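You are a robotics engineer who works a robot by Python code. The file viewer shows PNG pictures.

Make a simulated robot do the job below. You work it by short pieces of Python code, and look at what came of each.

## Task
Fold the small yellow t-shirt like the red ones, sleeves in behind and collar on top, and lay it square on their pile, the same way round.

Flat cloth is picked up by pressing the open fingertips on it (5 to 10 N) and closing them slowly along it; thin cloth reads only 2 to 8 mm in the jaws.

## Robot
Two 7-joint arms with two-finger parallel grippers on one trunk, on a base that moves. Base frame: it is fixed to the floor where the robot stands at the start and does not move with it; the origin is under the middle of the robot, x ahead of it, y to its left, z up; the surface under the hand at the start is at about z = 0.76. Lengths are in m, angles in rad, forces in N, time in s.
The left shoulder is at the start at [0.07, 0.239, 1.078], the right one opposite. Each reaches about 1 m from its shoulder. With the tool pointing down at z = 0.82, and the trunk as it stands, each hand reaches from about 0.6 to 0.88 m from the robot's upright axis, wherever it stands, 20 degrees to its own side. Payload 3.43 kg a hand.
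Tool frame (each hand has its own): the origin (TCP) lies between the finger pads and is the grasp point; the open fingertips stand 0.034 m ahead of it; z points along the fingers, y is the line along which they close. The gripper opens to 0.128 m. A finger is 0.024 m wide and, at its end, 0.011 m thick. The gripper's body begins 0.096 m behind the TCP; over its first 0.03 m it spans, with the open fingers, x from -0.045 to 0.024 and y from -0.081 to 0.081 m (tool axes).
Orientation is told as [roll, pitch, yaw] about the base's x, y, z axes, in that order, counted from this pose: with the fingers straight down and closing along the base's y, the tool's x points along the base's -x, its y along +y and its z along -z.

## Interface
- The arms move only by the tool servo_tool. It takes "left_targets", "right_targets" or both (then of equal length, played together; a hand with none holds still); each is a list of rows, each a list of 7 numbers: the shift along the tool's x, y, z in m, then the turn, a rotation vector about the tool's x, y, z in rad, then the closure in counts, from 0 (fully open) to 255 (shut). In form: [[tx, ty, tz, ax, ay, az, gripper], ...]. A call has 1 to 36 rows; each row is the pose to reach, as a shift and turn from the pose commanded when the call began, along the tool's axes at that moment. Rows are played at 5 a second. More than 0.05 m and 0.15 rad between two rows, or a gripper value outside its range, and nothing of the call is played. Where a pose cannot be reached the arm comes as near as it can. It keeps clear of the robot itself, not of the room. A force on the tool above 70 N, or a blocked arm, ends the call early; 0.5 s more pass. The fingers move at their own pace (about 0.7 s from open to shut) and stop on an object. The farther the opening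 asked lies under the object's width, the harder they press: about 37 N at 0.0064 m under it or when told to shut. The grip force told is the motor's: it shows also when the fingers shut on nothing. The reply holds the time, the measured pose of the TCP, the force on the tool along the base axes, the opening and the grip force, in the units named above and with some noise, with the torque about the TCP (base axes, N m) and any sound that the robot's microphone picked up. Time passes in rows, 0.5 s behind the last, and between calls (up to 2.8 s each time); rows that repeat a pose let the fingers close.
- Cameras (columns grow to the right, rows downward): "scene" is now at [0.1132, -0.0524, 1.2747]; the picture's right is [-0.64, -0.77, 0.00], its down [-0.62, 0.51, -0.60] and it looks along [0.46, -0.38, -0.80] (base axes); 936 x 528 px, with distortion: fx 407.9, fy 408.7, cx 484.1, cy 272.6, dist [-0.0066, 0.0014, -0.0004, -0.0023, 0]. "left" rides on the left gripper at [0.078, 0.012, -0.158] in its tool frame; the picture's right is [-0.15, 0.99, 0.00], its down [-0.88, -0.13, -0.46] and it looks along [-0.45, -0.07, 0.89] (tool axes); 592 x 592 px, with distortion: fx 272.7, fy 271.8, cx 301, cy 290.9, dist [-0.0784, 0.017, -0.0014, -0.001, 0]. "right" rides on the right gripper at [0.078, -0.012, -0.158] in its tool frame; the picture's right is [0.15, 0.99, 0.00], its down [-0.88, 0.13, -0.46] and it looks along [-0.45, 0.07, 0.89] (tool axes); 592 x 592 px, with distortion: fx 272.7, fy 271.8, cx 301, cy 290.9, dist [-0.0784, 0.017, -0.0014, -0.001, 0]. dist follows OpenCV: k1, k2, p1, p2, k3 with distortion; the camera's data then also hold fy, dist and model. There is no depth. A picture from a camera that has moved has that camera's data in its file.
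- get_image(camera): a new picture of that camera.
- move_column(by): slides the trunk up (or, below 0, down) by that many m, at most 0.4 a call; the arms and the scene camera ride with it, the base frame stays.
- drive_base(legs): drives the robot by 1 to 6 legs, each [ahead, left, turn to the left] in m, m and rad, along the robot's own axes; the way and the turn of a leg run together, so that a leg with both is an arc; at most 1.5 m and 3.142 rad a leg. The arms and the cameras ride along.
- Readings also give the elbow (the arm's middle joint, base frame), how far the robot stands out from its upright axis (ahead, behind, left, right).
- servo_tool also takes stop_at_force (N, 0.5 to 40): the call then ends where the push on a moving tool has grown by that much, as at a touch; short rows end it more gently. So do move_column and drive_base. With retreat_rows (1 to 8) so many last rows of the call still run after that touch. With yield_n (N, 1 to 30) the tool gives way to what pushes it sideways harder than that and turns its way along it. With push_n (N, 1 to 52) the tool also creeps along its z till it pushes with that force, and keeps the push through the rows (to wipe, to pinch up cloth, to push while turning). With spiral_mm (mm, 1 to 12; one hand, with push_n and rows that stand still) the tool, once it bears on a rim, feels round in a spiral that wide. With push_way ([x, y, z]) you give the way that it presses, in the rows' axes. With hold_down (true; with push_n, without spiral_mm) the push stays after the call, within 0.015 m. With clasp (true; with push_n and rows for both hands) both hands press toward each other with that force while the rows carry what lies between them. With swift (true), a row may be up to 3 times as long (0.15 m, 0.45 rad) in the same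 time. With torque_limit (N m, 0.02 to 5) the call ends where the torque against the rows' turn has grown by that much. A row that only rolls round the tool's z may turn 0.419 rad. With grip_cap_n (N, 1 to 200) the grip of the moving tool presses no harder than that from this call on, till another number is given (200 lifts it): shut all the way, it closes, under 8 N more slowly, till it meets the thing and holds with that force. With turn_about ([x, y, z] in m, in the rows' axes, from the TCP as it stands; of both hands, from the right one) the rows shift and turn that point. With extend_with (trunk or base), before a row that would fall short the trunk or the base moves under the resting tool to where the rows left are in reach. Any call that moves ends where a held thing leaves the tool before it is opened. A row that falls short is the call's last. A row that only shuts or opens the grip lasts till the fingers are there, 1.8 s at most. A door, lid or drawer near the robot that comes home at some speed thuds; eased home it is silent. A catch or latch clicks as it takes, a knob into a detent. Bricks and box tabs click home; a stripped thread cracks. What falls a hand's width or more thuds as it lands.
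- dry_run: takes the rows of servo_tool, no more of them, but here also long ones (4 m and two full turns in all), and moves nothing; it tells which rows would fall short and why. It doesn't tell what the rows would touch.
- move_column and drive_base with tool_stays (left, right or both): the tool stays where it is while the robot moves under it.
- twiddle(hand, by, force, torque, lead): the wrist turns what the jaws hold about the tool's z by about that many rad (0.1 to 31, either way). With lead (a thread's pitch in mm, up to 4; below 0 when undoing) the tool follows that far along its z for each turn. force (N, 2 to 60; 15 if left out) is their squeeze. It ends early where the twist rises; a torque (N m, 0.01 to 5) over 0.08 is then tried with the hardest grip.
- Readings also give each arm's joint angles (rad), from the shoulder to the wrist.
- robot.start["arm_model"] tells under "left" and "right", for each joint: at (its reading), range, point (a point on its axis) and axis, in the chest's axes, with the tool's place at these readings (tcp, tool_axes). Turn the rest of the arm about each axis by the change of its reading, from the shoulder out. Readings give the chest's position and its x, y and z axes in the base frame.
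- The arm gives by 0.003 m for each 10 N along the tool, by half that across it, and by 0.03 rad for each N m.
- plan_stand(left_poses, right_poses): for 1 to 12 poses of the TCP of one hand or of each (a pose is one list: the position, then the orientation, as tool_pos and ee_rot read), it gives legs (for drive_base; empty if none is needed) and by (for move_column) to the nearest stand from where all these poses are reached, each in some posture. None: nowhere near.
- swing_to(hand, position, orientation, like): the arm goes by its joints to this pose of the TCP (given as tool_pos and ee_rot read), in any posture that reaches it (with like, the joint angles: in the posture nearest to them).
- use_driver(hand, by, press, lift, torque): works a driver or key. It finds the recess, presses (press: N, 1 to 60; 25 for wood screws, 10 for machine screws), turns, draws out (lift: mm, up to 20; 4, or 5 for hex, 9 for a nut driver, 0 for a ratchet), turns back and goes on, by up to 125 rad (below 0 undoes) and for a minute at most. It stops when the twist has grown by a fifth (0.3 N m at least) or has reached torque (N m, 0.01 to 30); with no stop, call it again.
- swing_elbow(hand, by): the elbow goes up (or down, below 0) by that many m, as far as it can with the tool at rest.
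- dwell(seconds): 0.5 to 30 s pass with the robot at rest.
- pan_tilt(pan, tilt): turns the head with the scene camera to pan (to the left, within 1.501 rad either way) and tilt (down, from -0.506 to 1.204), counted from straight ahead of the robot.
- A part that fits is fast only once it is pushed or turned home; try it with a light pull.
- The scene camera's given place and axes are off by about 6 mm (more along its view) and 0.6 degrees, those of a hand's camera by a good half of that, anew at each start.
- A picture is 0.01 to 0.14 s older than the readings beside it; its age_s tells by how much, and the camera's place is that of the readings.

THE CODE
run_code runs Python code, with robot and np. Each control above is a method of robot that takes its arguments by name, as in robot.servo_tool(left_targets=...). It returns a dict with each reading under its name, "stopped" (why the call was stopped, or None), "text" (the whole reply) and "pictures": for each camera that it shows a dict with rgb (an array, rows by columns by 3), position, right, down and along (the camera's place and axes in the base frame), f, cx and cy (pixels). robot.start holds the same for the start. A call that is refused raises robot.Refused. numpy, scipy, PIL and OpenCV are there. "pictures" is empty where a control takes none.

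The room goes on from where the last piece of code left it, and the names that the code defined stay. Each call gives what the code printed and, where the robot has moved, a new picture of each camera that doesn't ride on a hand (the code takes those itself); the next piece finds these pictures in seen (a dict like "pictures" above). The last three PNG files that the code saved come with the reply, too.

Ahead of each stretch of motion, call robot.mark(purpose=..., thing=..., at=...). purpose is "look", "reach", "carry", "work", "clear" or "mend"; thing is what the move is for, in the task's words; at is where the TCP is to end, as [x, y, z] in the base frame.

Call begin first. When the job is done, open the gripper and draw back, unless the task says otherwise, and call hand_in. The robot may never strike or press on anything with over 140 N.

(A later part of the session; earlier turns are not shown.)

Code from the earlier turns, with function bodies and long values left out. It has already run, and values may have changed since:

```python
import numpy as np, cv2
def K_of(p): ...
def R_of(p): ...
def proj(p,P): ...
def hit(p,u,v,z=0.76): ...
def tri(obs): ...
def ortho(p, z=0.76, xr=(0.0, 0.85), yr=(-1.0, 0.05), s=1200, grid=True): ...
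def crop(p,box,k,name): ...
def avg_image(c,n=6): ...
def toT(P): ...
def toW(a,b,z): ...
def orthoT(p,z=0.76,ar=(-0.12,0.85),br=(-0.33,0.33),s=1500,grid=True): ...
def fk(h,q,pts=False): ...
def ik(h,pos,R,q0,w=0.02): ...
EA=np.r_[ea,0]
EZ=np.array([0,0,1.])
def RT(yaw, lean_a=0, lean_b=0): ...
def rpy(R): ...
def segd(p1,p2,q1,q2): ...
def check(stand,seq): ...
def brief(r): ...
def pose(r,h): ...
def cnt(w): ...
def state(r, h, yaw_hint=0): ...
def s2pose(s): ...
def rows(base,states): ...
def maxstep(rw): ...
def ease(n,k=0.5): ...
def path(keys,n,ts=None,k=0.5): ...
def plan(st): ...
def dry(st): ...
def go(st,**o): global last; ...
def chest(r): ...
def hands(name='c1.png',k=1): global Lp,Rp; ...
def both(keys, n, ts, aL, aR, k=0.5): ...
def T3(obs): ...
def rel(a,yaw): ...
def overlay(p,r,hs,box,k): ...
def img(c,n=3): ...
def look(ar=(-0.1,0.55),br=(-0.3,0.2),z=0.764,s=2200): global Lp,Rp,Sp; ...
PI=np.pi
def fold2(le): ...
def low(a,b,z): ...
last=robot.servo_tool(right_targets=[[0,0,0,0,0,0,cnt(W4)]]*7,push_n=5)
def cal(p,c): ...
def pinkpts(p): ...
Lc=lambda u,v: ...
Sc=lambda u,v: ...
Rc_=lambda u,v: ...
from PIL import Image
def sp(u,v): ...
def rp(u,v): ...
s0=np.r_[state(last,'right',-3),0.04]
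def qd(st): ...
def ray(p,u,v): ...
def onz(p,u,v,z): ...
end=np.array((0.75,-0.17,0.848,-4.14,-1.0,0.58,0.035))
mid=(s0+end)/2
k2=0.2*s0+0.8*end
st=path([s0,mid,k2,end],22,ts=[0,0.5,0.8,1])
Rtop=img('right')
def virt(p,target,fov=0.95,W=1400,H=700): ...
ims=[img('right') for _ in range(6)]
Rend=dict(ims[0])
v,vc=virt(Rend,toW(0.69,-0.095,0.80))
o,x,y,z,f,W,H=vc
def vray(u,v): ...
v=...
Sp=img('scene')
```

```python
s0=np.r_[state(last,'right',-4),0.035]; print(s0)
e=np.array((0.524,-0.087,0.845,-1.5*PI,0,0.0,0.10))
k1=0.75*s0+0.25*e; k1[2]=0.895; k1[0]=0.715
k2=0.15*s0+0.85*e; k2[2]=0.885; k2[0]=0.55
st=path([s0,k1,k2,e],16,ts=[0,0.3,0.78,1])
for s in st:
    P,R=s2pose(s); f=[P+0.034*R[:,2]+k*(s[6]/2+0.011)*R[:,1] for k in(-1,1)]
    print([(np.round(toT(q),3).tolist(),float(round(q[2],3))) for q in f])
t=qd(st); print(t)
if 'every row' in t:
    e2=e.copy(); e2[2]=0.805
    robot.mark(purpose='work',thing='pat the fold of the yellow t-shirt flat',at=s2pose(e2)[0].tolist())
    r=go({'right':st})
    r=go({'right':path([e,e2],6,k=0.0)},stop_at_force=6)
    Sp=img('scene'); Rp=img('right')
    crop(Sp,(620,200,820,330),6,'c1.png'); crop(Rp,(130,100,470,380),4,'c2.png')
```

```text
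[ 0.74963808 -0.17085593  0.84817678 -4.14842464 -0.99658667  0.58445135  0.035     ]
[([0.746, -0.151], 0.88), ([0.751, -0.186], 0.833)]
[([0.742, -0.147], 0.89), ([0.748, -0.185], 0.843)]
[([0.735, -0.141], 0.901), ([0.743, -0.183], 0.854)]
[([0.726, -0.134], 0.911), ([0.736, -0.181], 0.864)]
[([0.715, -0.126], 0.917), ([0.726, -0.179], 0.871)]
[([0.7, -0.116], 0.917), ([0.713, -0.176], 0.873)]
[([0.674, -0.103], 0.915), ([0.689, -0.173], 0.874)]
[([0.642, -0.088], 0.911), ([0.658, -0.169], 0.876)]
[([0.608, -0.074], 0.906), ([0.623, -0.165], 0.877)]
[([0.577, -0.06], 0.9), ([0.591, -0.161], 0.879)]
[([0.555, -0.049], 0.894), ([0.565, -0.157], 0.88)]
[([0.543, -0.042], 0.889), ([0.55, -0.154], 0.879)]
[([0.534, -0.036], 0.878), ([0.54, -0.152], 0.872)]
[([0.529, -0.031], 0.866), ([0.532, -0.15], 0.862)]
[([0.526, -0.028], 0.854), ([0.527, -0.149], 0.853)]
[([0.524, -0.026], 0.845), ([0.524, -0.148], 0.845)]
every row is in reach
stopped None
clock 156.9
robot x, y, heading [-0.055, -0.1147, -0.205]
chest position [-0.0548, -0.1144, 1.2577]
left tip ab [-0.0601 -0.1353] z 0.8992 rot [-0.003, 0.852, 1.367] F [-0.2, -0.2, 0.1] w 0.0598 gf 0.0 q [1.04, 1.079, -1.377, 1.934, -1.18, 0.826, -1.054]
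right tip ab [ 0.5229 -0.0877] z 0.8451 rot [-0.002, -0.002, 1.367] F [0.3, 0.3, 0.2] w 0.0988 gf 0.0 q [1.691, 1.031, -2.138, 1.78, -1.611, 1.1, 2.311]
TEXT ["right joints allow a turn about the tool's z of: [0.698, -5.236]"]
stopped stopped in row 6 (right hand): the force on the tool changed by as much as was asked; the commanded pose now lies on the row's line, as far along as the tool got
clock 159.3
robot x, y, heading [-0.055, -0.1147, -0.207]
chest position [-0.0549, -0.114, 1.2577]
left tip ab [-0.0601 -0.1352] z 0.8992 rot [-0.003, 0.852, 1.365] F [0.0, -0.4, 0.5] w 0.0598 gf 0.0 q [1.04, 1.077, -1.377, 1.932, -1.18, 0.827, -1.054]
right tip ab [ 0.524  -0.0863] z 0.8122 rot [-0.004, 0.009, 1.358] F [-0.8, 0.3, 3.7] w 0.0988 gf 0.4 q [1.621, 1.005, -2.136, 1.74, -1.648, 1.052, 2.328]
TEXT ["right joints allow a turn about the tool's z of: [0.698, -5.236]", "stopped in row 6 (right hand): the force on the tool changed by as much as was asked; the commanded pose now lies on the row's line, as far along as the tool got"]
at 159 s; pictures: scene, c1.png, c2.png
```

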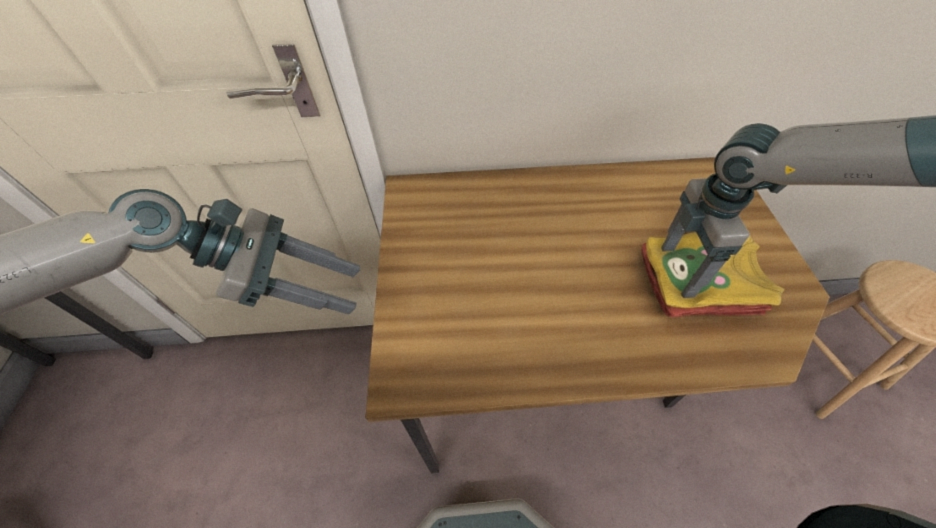

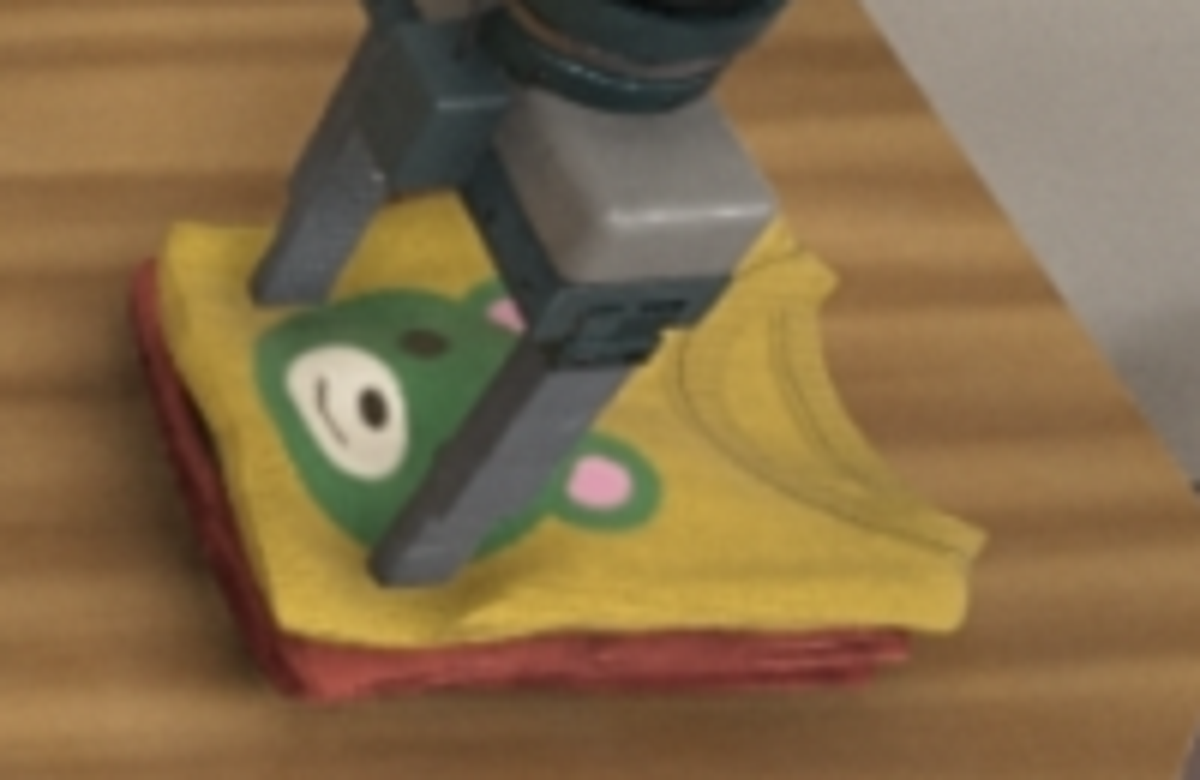

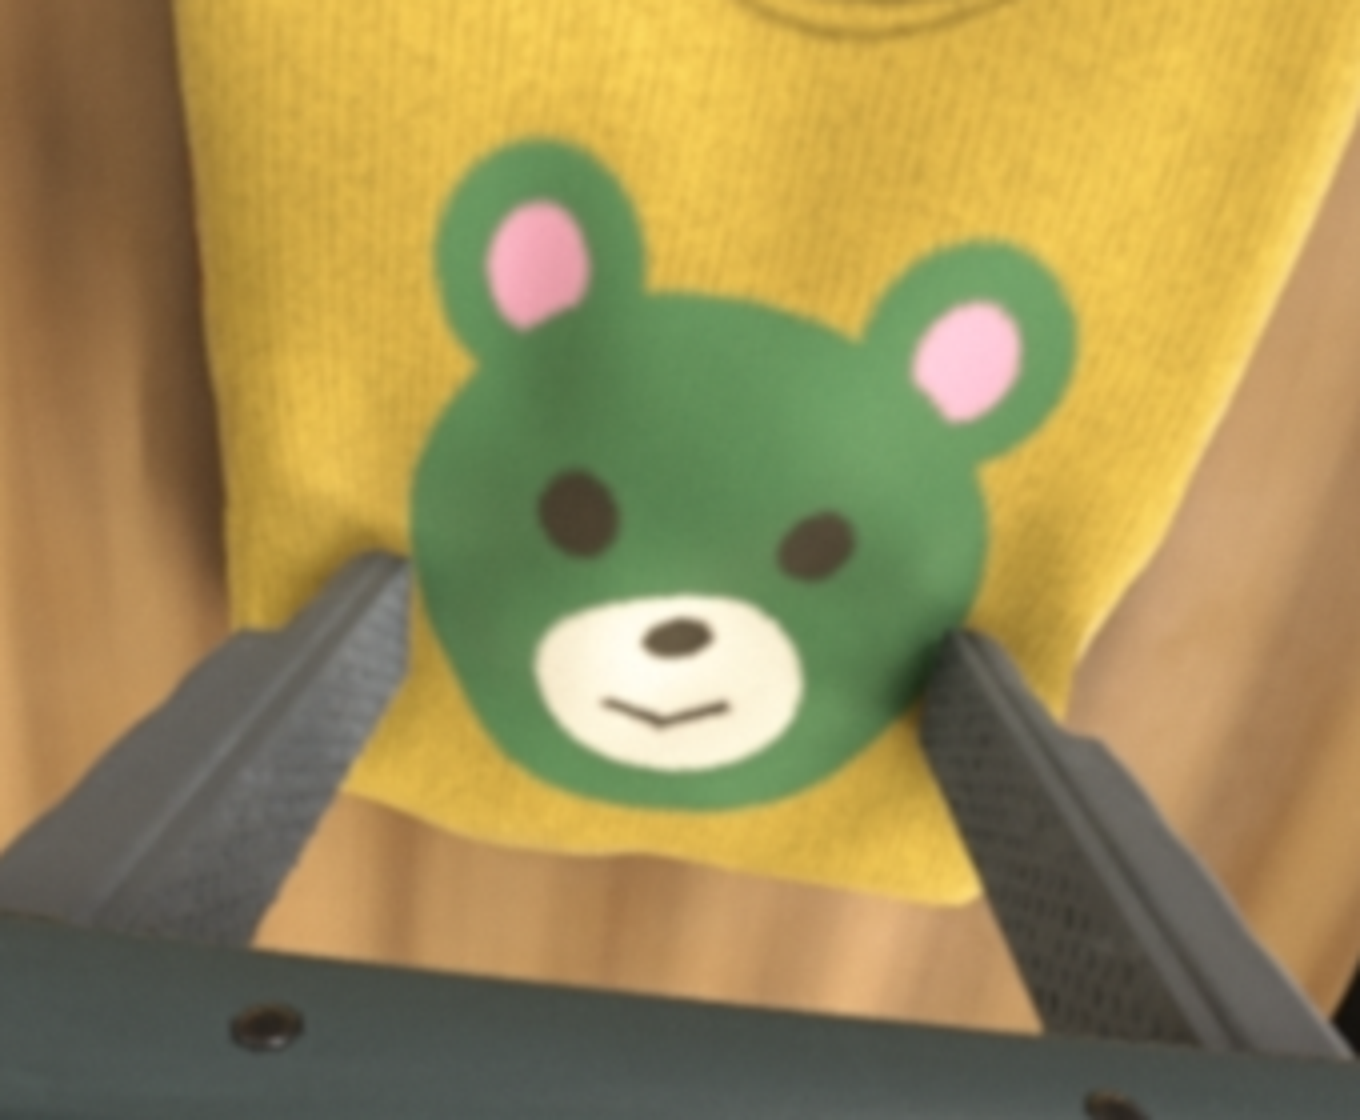

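```python
last=robot.servo_tool(right_targets=[[0]*6+[cnt(0.10)]]*4,push_n=8); brief(last)
s0=np.r_[state(last,'right',-4.7),0.10]
e=s0.copy(); e[2]=0.90; e[0]+=0.0
robot.mark(purpose='clear',thing='yellow t-shirt',at=s2pose(e)[0].tolist())
r=go({'right':path([s0,e],7)})
Sp=img('scene'); Rp=img('right')
crop(Sp,(620,200,820,330),6,'c1.png'); crop(Rp,(130,100,470,380),4,'c2.png')
```

```text
stopped None
clock 160.2
robot x, y, heading [-0.055, -0.1147, -0.207]
chest position [-0.0552, -0.1137, 1.2578]
left tip ab [-0.0605 -0.1354] z 0.8994 rot [-0.003, 0.852, 1.365] F [-0.4, -0.5, 0.2] w 0.0598 gf 0.1 q [1.04, 1.079, -1.377, 1.932, -1.18, 0.827, -1.054]
right tip ab [ 0.5239 -0.0862] z 0.8114 rot [-0.004, 0.009, 1.356] F [-0.8, 0.4, 6.7] w 0.0988 gf 0.3 q [1.62, 1.005, -2.136, 1.738, -1.649, 1.049, 2.328]
TEXT ["right joints allow a turn about the tool's z of: [0.698, -5.236]"]
stopped None
clock 163.0
robot x, y, heading [-0.055, -0.1147, -0.207]
chest position [-0.0547, -0.1143, 1.2579]
left tip ab [-0.06   -0.1352] z 0.8993 rot [-0.003, 0.852, 1.365] F [-0.1, -0.6, 0.3] w 0.0598 gf 0.0 q [1.04, 1.079, -1.377, 1.934, -1.18, 0.826, -1.054]
right tip ab [ 0.5252 -0.0865] z 0.8968 rot [-0.002, 0.007, 1.358] F [-0.1, 0.3, -0.3] w 0.0988 gf 0.1 q [1.77, 1.061, -2.096, 1.815, -1.569, 1.21, 2.307]
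TEXT ["right joints allow a turn about the tool's z of: [0.698, -5.236]"]
at 163 s; pictures: scene, c1.png, c2.png
```

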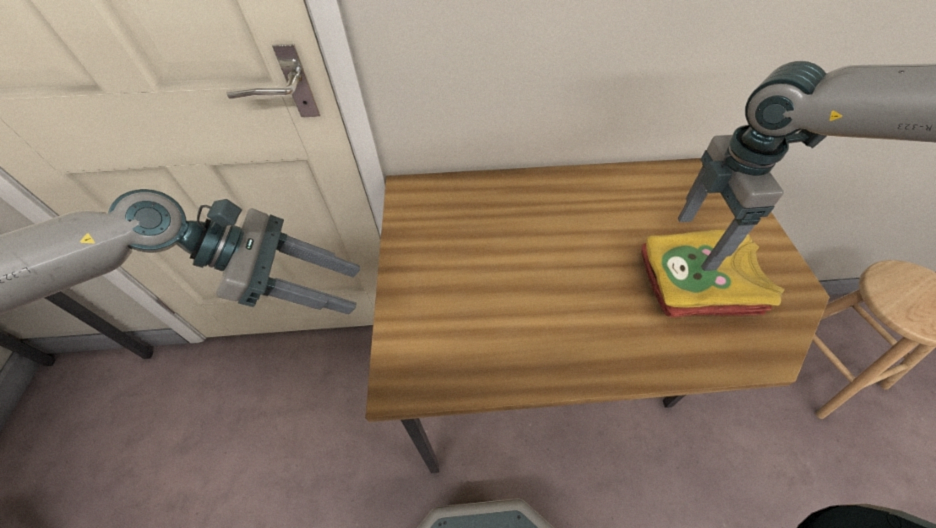

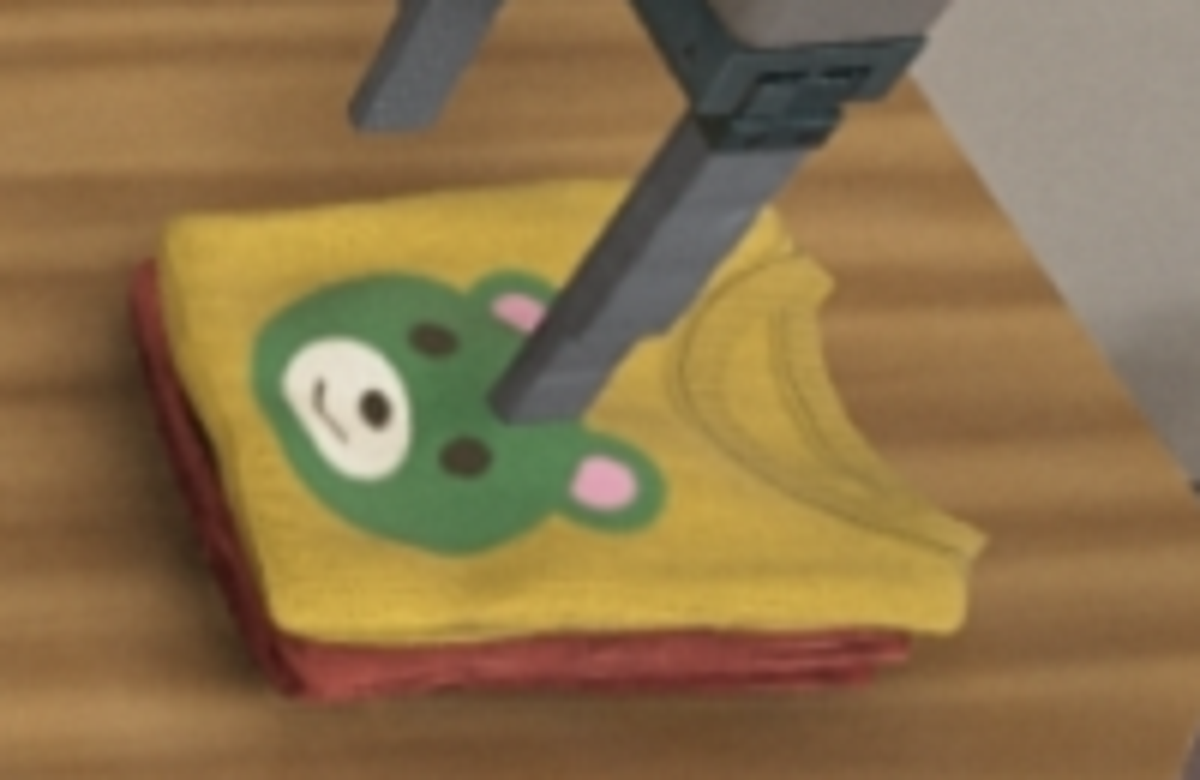

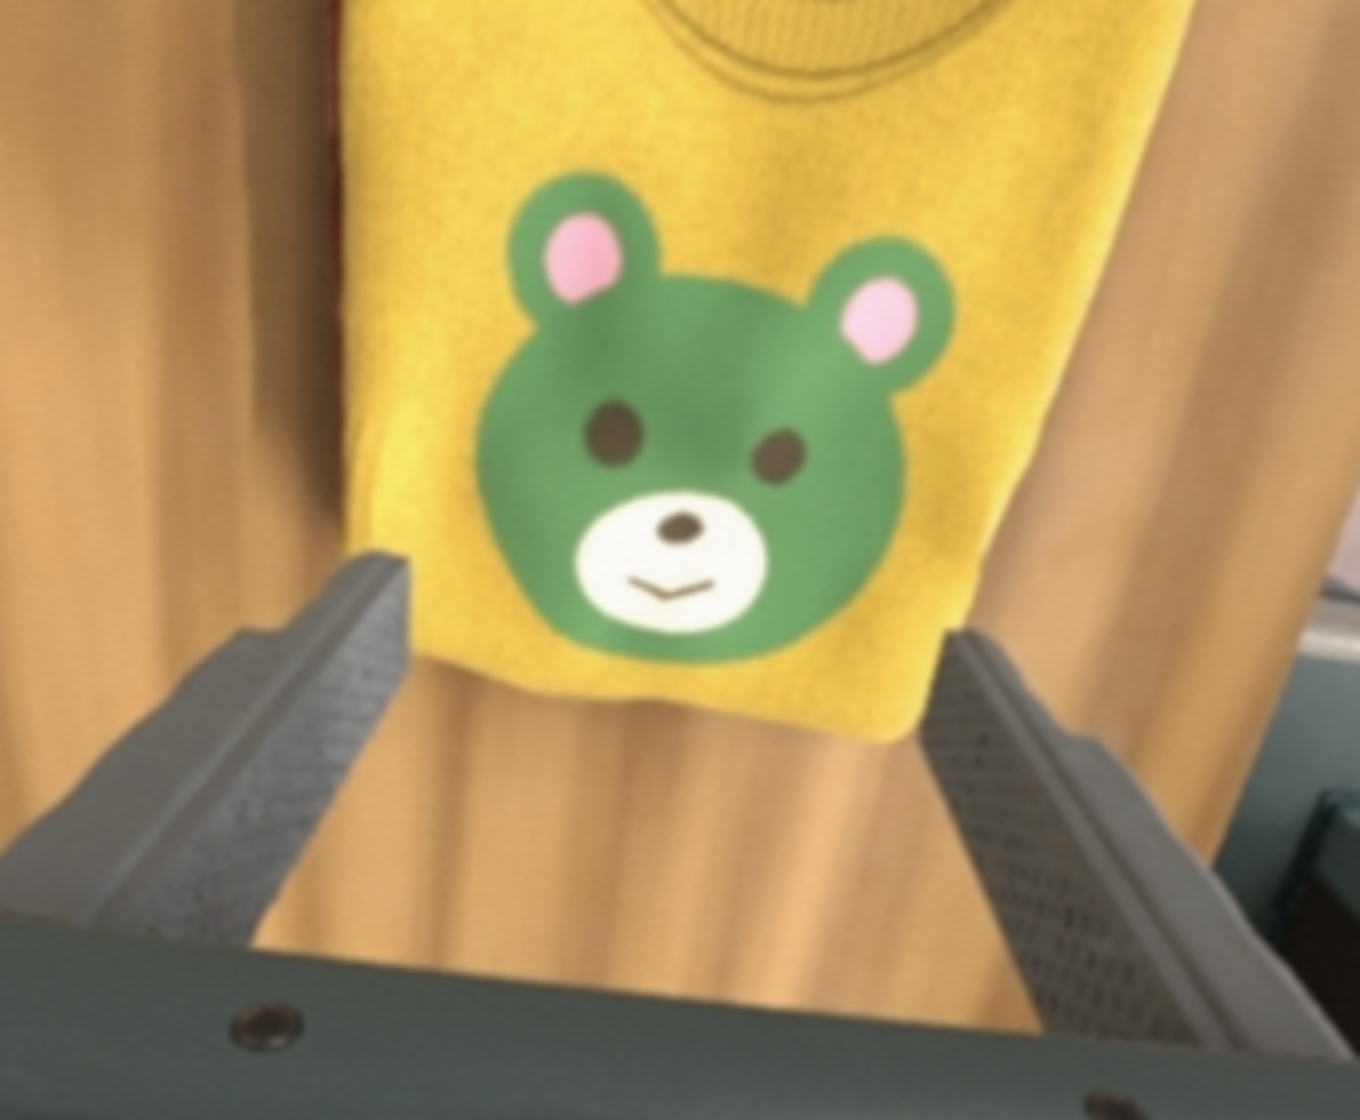

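```python
def sp(u,v): return (Sp,620+u/6-.5,200+v/6-.5)
def rp(u,v): return (Rp,130+u/4-.5,100+v/4-.5)
for n,a,b in [('nose',(375,408),(679,527)),('far eye',(433,340),(613,433)),('near eye',(465,457),(778,456)),('far ear',(522,312),(582,257)),('near ear',(604,483),(879,319)),('near fold corner',(283,620),(895,738)),('collar bottom',(672,385),(800,103))]:
    print(n,T3([sp(*a),rp(*b)]))
Image.fromarray(orthoT(Rp,0.822,(0.44,0.76),(-0.23,0.06),3500)).save('c2.png')
```

```text
Traceback (most recent call last):
  File "code74", line 4, in <module>
    print(n,T3([sp(*a),rp(*b)]))
            ~~^^^^^^^^^^^^^^^^^
  File "code14", line 3, in T3
    X,res=tri(obs); return np.round(np.r_[toT(X),X[2]],4),res
          ~~~^^^^^
  File "code2", line 22, in tri
    d=ray(p,u,v); M=np.eye(3)-np.outer(d,d); A+=M; b+=M@np.array(p['position'])
                    ~~~~~~~~~^~~~~~~~~~~~~~
ValueError: operands could not be broadcast together with shapes (3,3) (6,6)
at 163 s; pictures: none, as the robot has not moved
```

```python
_ray2=ray
def ray(p,u,v):
    d=_ray2(p,u,v)[1]; return d/np.linalg.norm(d)
for n,a,b in [('nose',(375,408),(679,527)),('far eye',(433,340),(613,433)),('near eye',(465,457),(778,456)),('far ear',(522,312),(582,257)),('near ear',(604,483),(879,319)),('near fold corner',(283,620),(895,738)),('collar bottom',(672,385),(800,103))]:
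    print(n,T3([sp(*a),rp(*b)]))
Image.fromarray(orthoT(Rp,0.822,(0.44,0.76),(-0.23,0.06),3500)).save('c2.png')
```

```text
nose (array([ 0.5313, -0.0896,  0.8299]), array([0.0006, 0.0006]))
far eye (array([ 0.5534, -0.0712,  0.8394]), array([0.0007, 0.0007]))
near eye (array([ 0.5522, -0.1104,  0.8303]), array([0.001, 0.001]))
far ear (array([ 0.5891, -0.0598,  0.8359]), array([0.0006, 0.0006]))
near ear (array([ 0.5869, -0.1266,  0.8359]), array([0.0017, 0.0017]))
near fold corner (array([ 0.4796, -0.1585,  0.8214]), array([0.0016, 0.0016]))
collar bottom (array([ 0.6228, -0.098 ,  0.8416]), array([0.0022, 0.0022]))
at 163 s; pictures: c2.png
```

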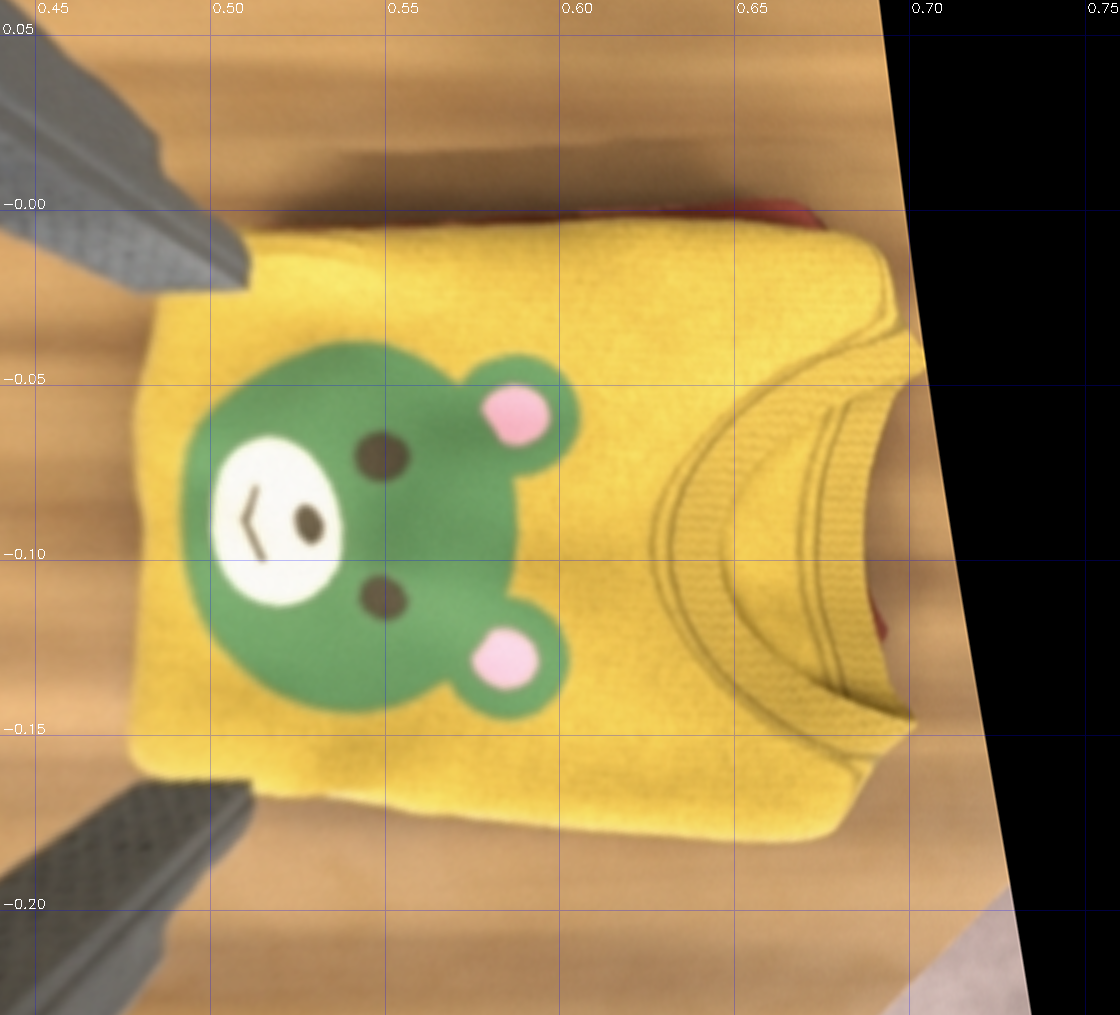

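```python
s0=np.r_[state(last,'right',-4.7),0.10]
e=s0.copy(); e[:3]=(0.588,-0.094,0.845); e[6]=0.092
k=s0.copy(); k[:3]=(0.574,-0.092,0.872); k[6]=0.094
e2=e.copy(); e2[2]=0.805
robot.mark(purpose='work',thing='pat the middle of the yellow t-shirt flat',at=s2pose(e2)[0].tolist())
r=go({'right':path([s0,k,e],6)})
r=go({'right':path([e,e2],6,k=0.0)},stop_at_force=6)
last=robot.servo_tool(right_targets=[[0]*6+[cnt(0.092)]]*3,push_n=7); brief(last)
s0=np.r_[state(last,'right',-4.7),0.092]
e=s0.copy(); e[2]=0.90
robot.mark(purpose='clear',thing='yellow t-shirt',at=s2pose(e)[0].tolist())
r=go({'right':path([s0,e],7)})
Sp=img('scene'); Rp=img('right')
crop(Sp,(620,200,820,330),6,'c1.png')
Image.fromarray(orthoT(Rp,0.822,(0.44,0.76),(-0.23,0.06),3500)).save('c2.png')
```

```text
stopped None
clock 164.7
robot x, y, heading [-0.055, -0.1147, -0.207]
chest position [-0.0547, -0.1145, 1.2579]
left tip ab [-0.0599 -0.1351] z 0.8993 rot [-0.003, 0.852, 1.365] F [-0.1, -0.7, 0.3] w 0.0598 gf 0.0 q [1.04, 1.079, -1.377, 1.934, -1.18, 0.827, -1.054]
right tip ab [ 0.588  -0.0933] z 0.8451 rot [0.002, 0.005, 1.358] F [0.1, 0.6, 0.6] w 0.0928 gf 0.0 q [1.67, 1.126, -2.105, 1.705, -1.593, 1.129, 2.149]
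TEXT ["right joints allow a turn about the tool's z of: [0.873, -5.061]"]
stopped stopped in row 6 (right hand): the force on the tool changed by as much as was asked; the commanded pose now lies on the row's line, as far along as the tool got
clock 167.0
robot x, y, heading [-0.055, -0.1147, -0.207]
chest position [-0.0551, -0.1142, 1.2581]
left tip ab [-0.06   -0.1352] z 0.8992 rot [-0.003, 0.852, 1.365] F [-0.5, -0.4, 0.4] w 0.0598 gf 0.0 q [1.038, 1.077, -1.377, 1.932, -1.18, 0.827, -1.056]
right tip ab [ 0.5879 -0.0944] z 0.8137 rot [-0.005, 0.007, 1.358] F [-0.2, -0.4, 4.7] w 0.0916 gf 0.4 q [1.621, 1.105, -2.131, 1.681, -1.618, 1.052, 2.161]
TEXT ["right joints allow a turn about the tool's z of: [0.873, -5.061]", "stopped in row 6 (right hand): the force on the tool changed by as much as was asked; the commanded pose now lies on the row's line, as far along as the tool got"]
stopped None
clock 167.8
robot x, y, heading [-0.055, -0.1147, -0.207]
chest position [-0.0554, -0.1138, 1.2583]
left tip ab [-0.0604 -0.1354] z 0.8995 rot [-0.003, 0.852, 1.365] F [-0.2, -0.6, 0.4] w 0.0598 gf 0.2 q [1.038, 1.077, -1.377, 1.932, -1.18, 0.827, -1.056]
right tip ab [ 0.5878 -0.0943] z 0.8132 rot [-0.007, 0.007, 1.358] F [-0.2, -0.2, 6.2] w 0.0916 gf 0.1 q [1.62, 1.105, -2.129, 1.679, -1.62, 1.051, 2.159]
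TEXT ["right joints allow a turn about the tool's z of: [0.873, -5.061]"]
stopped None
clock 169.8
robot x, y, heading [-0.055, -0.1147, -0.207]
chest position [-0.0549, -0.1145, 1.2599]
left tip ab [-0.06   -0.1351] z 0.8994 rot [-0.003, 0.852, 1.367] F [0.0, -0.4, 0.2] w 0.0598 gf 0.1 q [1.037, 1.077, -1.377, 1.93, -1.18, 0.826, -1.058]
right tip ab [ 0.5877 -0.0941] z 0.8983 rot [-0.004, 0.007, 1.36] F [-0.1, 0.0, -0.1] w 0.0916 gf 0.0 q [1.759, 1.162, -2.073, 1.754, -1.566, 1.23, 2.15]
TEXT ["right joints allow a turn about the tool's z of: [0.873, -5.061]"]
at 170 s; pictures: scene, c1.png, c2.png
```

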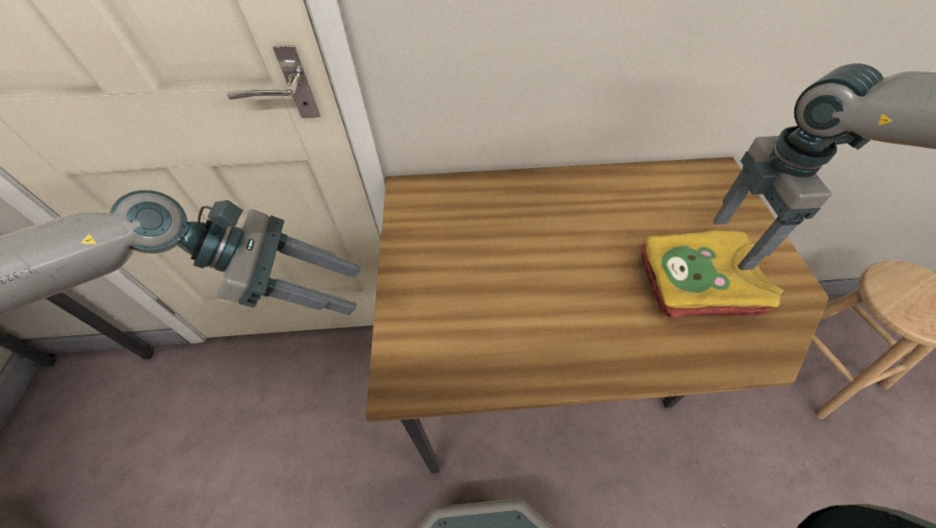

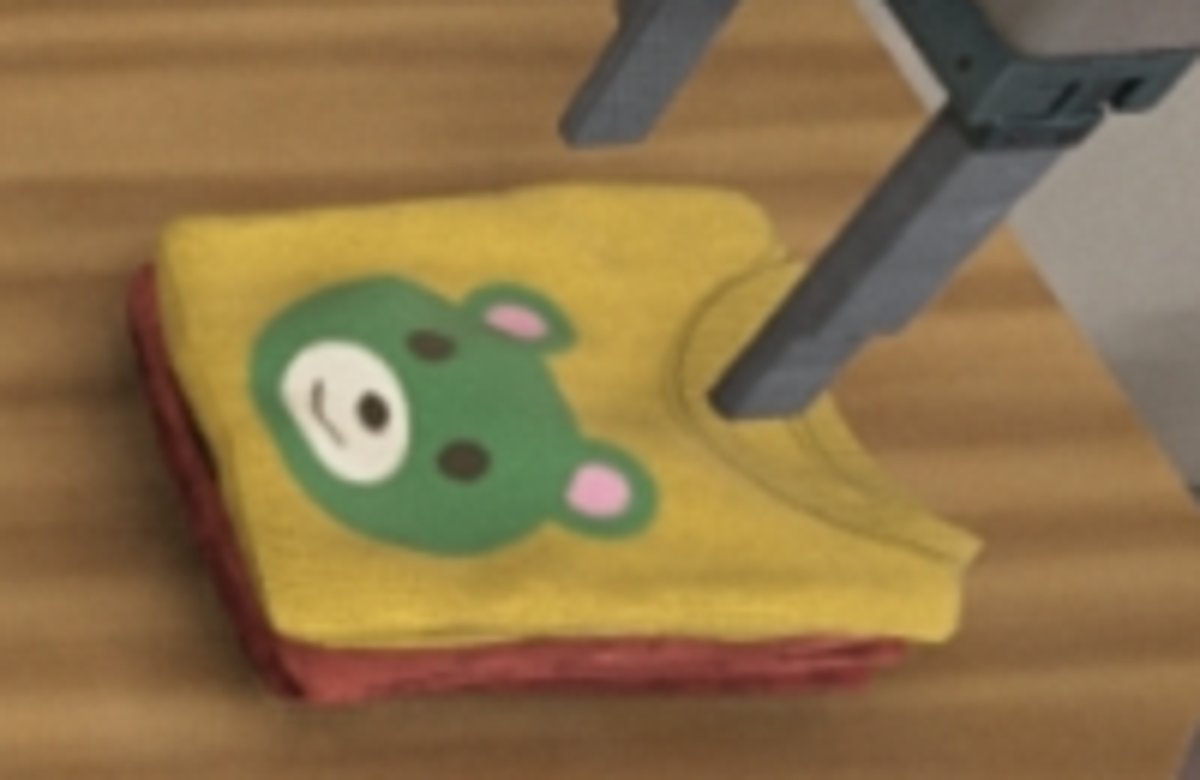

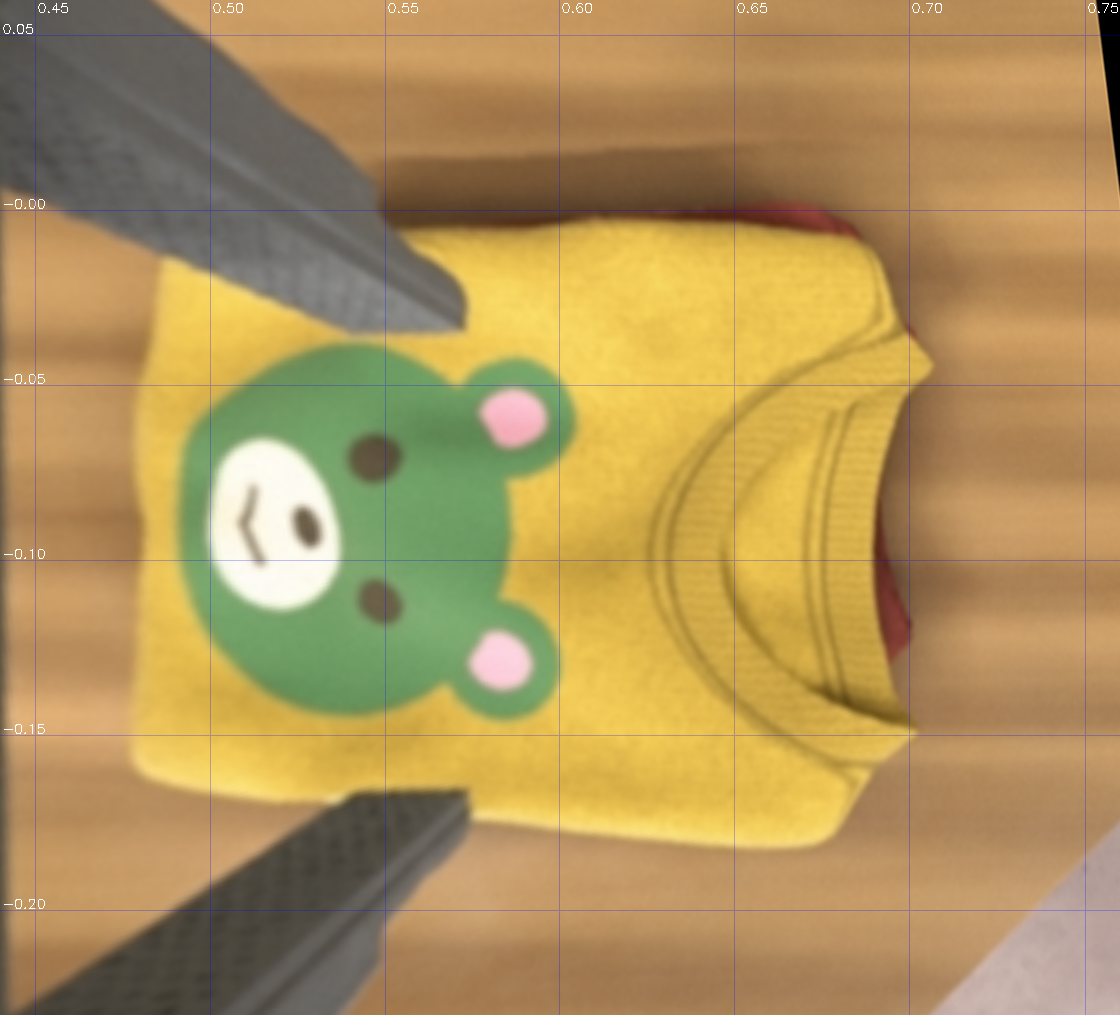

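```python
s0=np.r_[state(last,'right',-4.7),0.092]
e=s0.copy(); e[:3]=(0.62,-0.25,0.97); e[6]=0.128
st=path([s0,e],9)
t=qd(st); print(t)
if 'every row' in t:
    robot.mark(purpose='clear',thing='yellow t-shirt on the red pile',at=s2pose(e)[0].tolist())
    r=go({'right':st})
Sp=img('scene'); Rp=img('right')
crop(Sp,(620,200,820,330),6,'c1.png')
Image.fromarray(Rp['rgb']).resize((1184,1184),Image.LANCZOS).save('c2.png')
```

```text
every row is in reach
stopped None
clock 172.1
robot x, y, heading [-0.055, -0.1147, -0.205]
chest position [-0.0561, -0.1145, 1.26]
left tip ab [-0.0598 -0.1353] z 0.8994 rot [-0.003, 0.852, 1.365] F [-0.3, -0.5, 0.3] w 0.0598 gf 0.1 q [1.037, 1.075, -1.377, 1.927, -1.178, 0.826, -1.059]
right tip ab [ 0.6201 -0.2501] z 0.9696 rot [-0.003, 0.005, 1.36] F [0.1, 0.4, 0.4] w 0.1256 gf 0.0 q [1.897, 1.583, -1.951, 2.169, -1.614, 1.525, 2.162]
TEXT ["right joints allow a turn about the tool's z of: [0.698, -5.061]"]
at 172 s; pictures: scene, c1.png, c2.png
```

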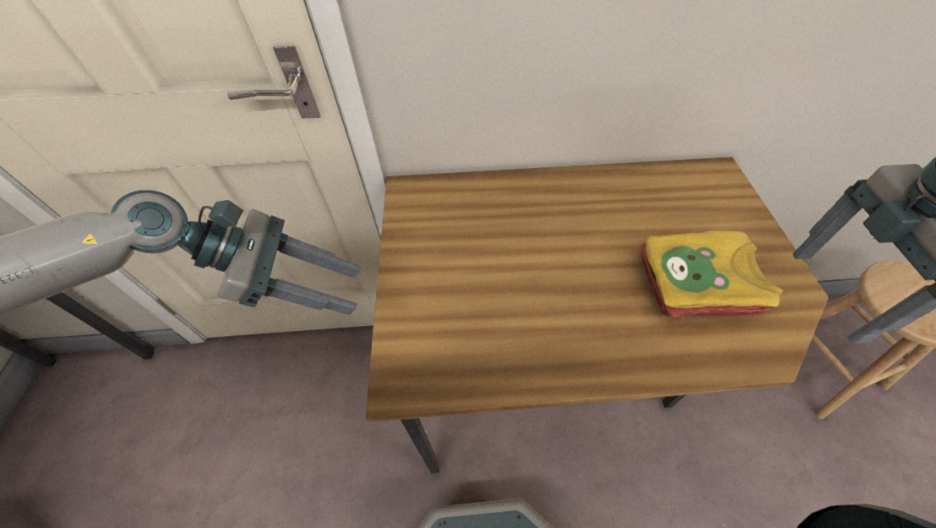

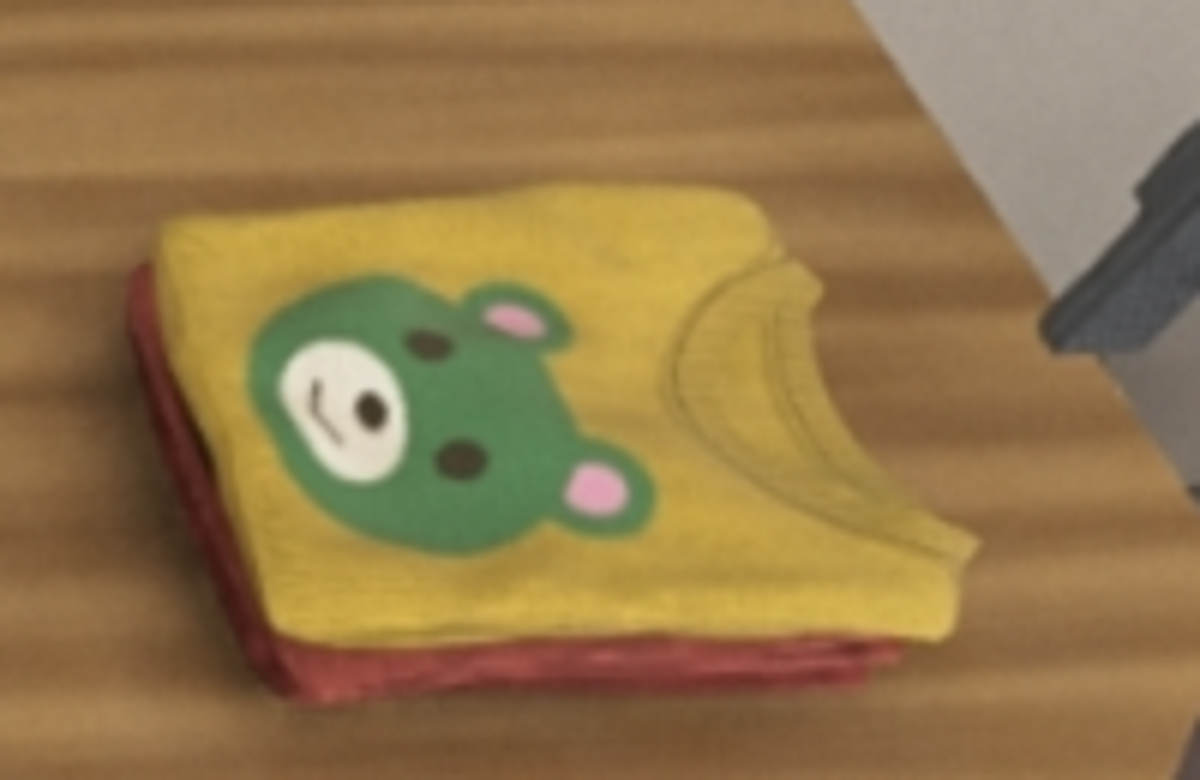

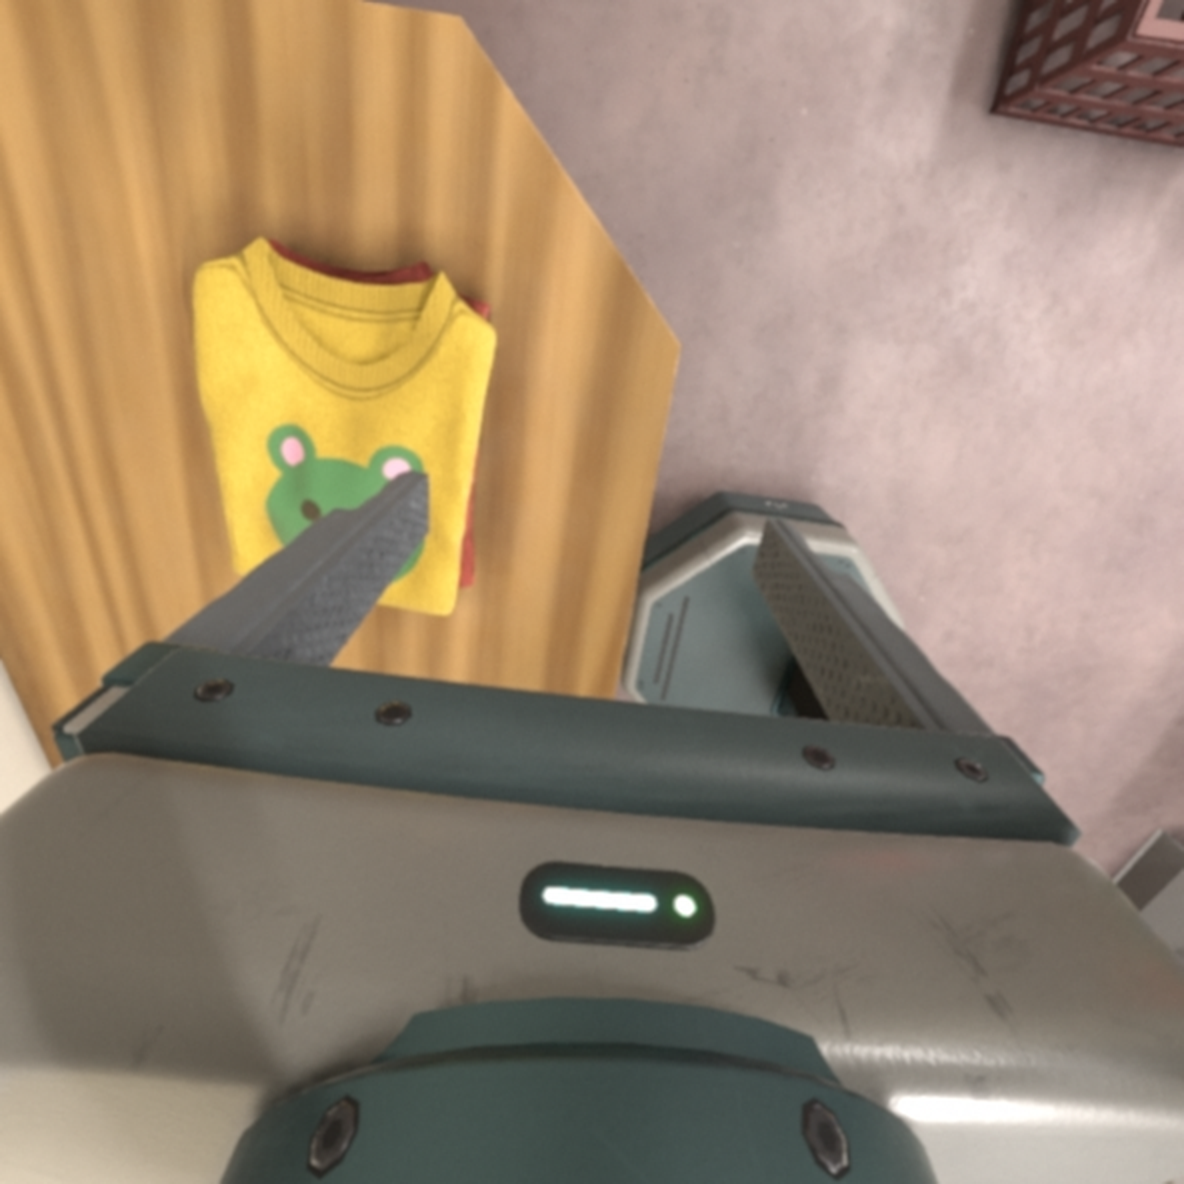

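Request:
hand_in()

```text
Handed in.
```

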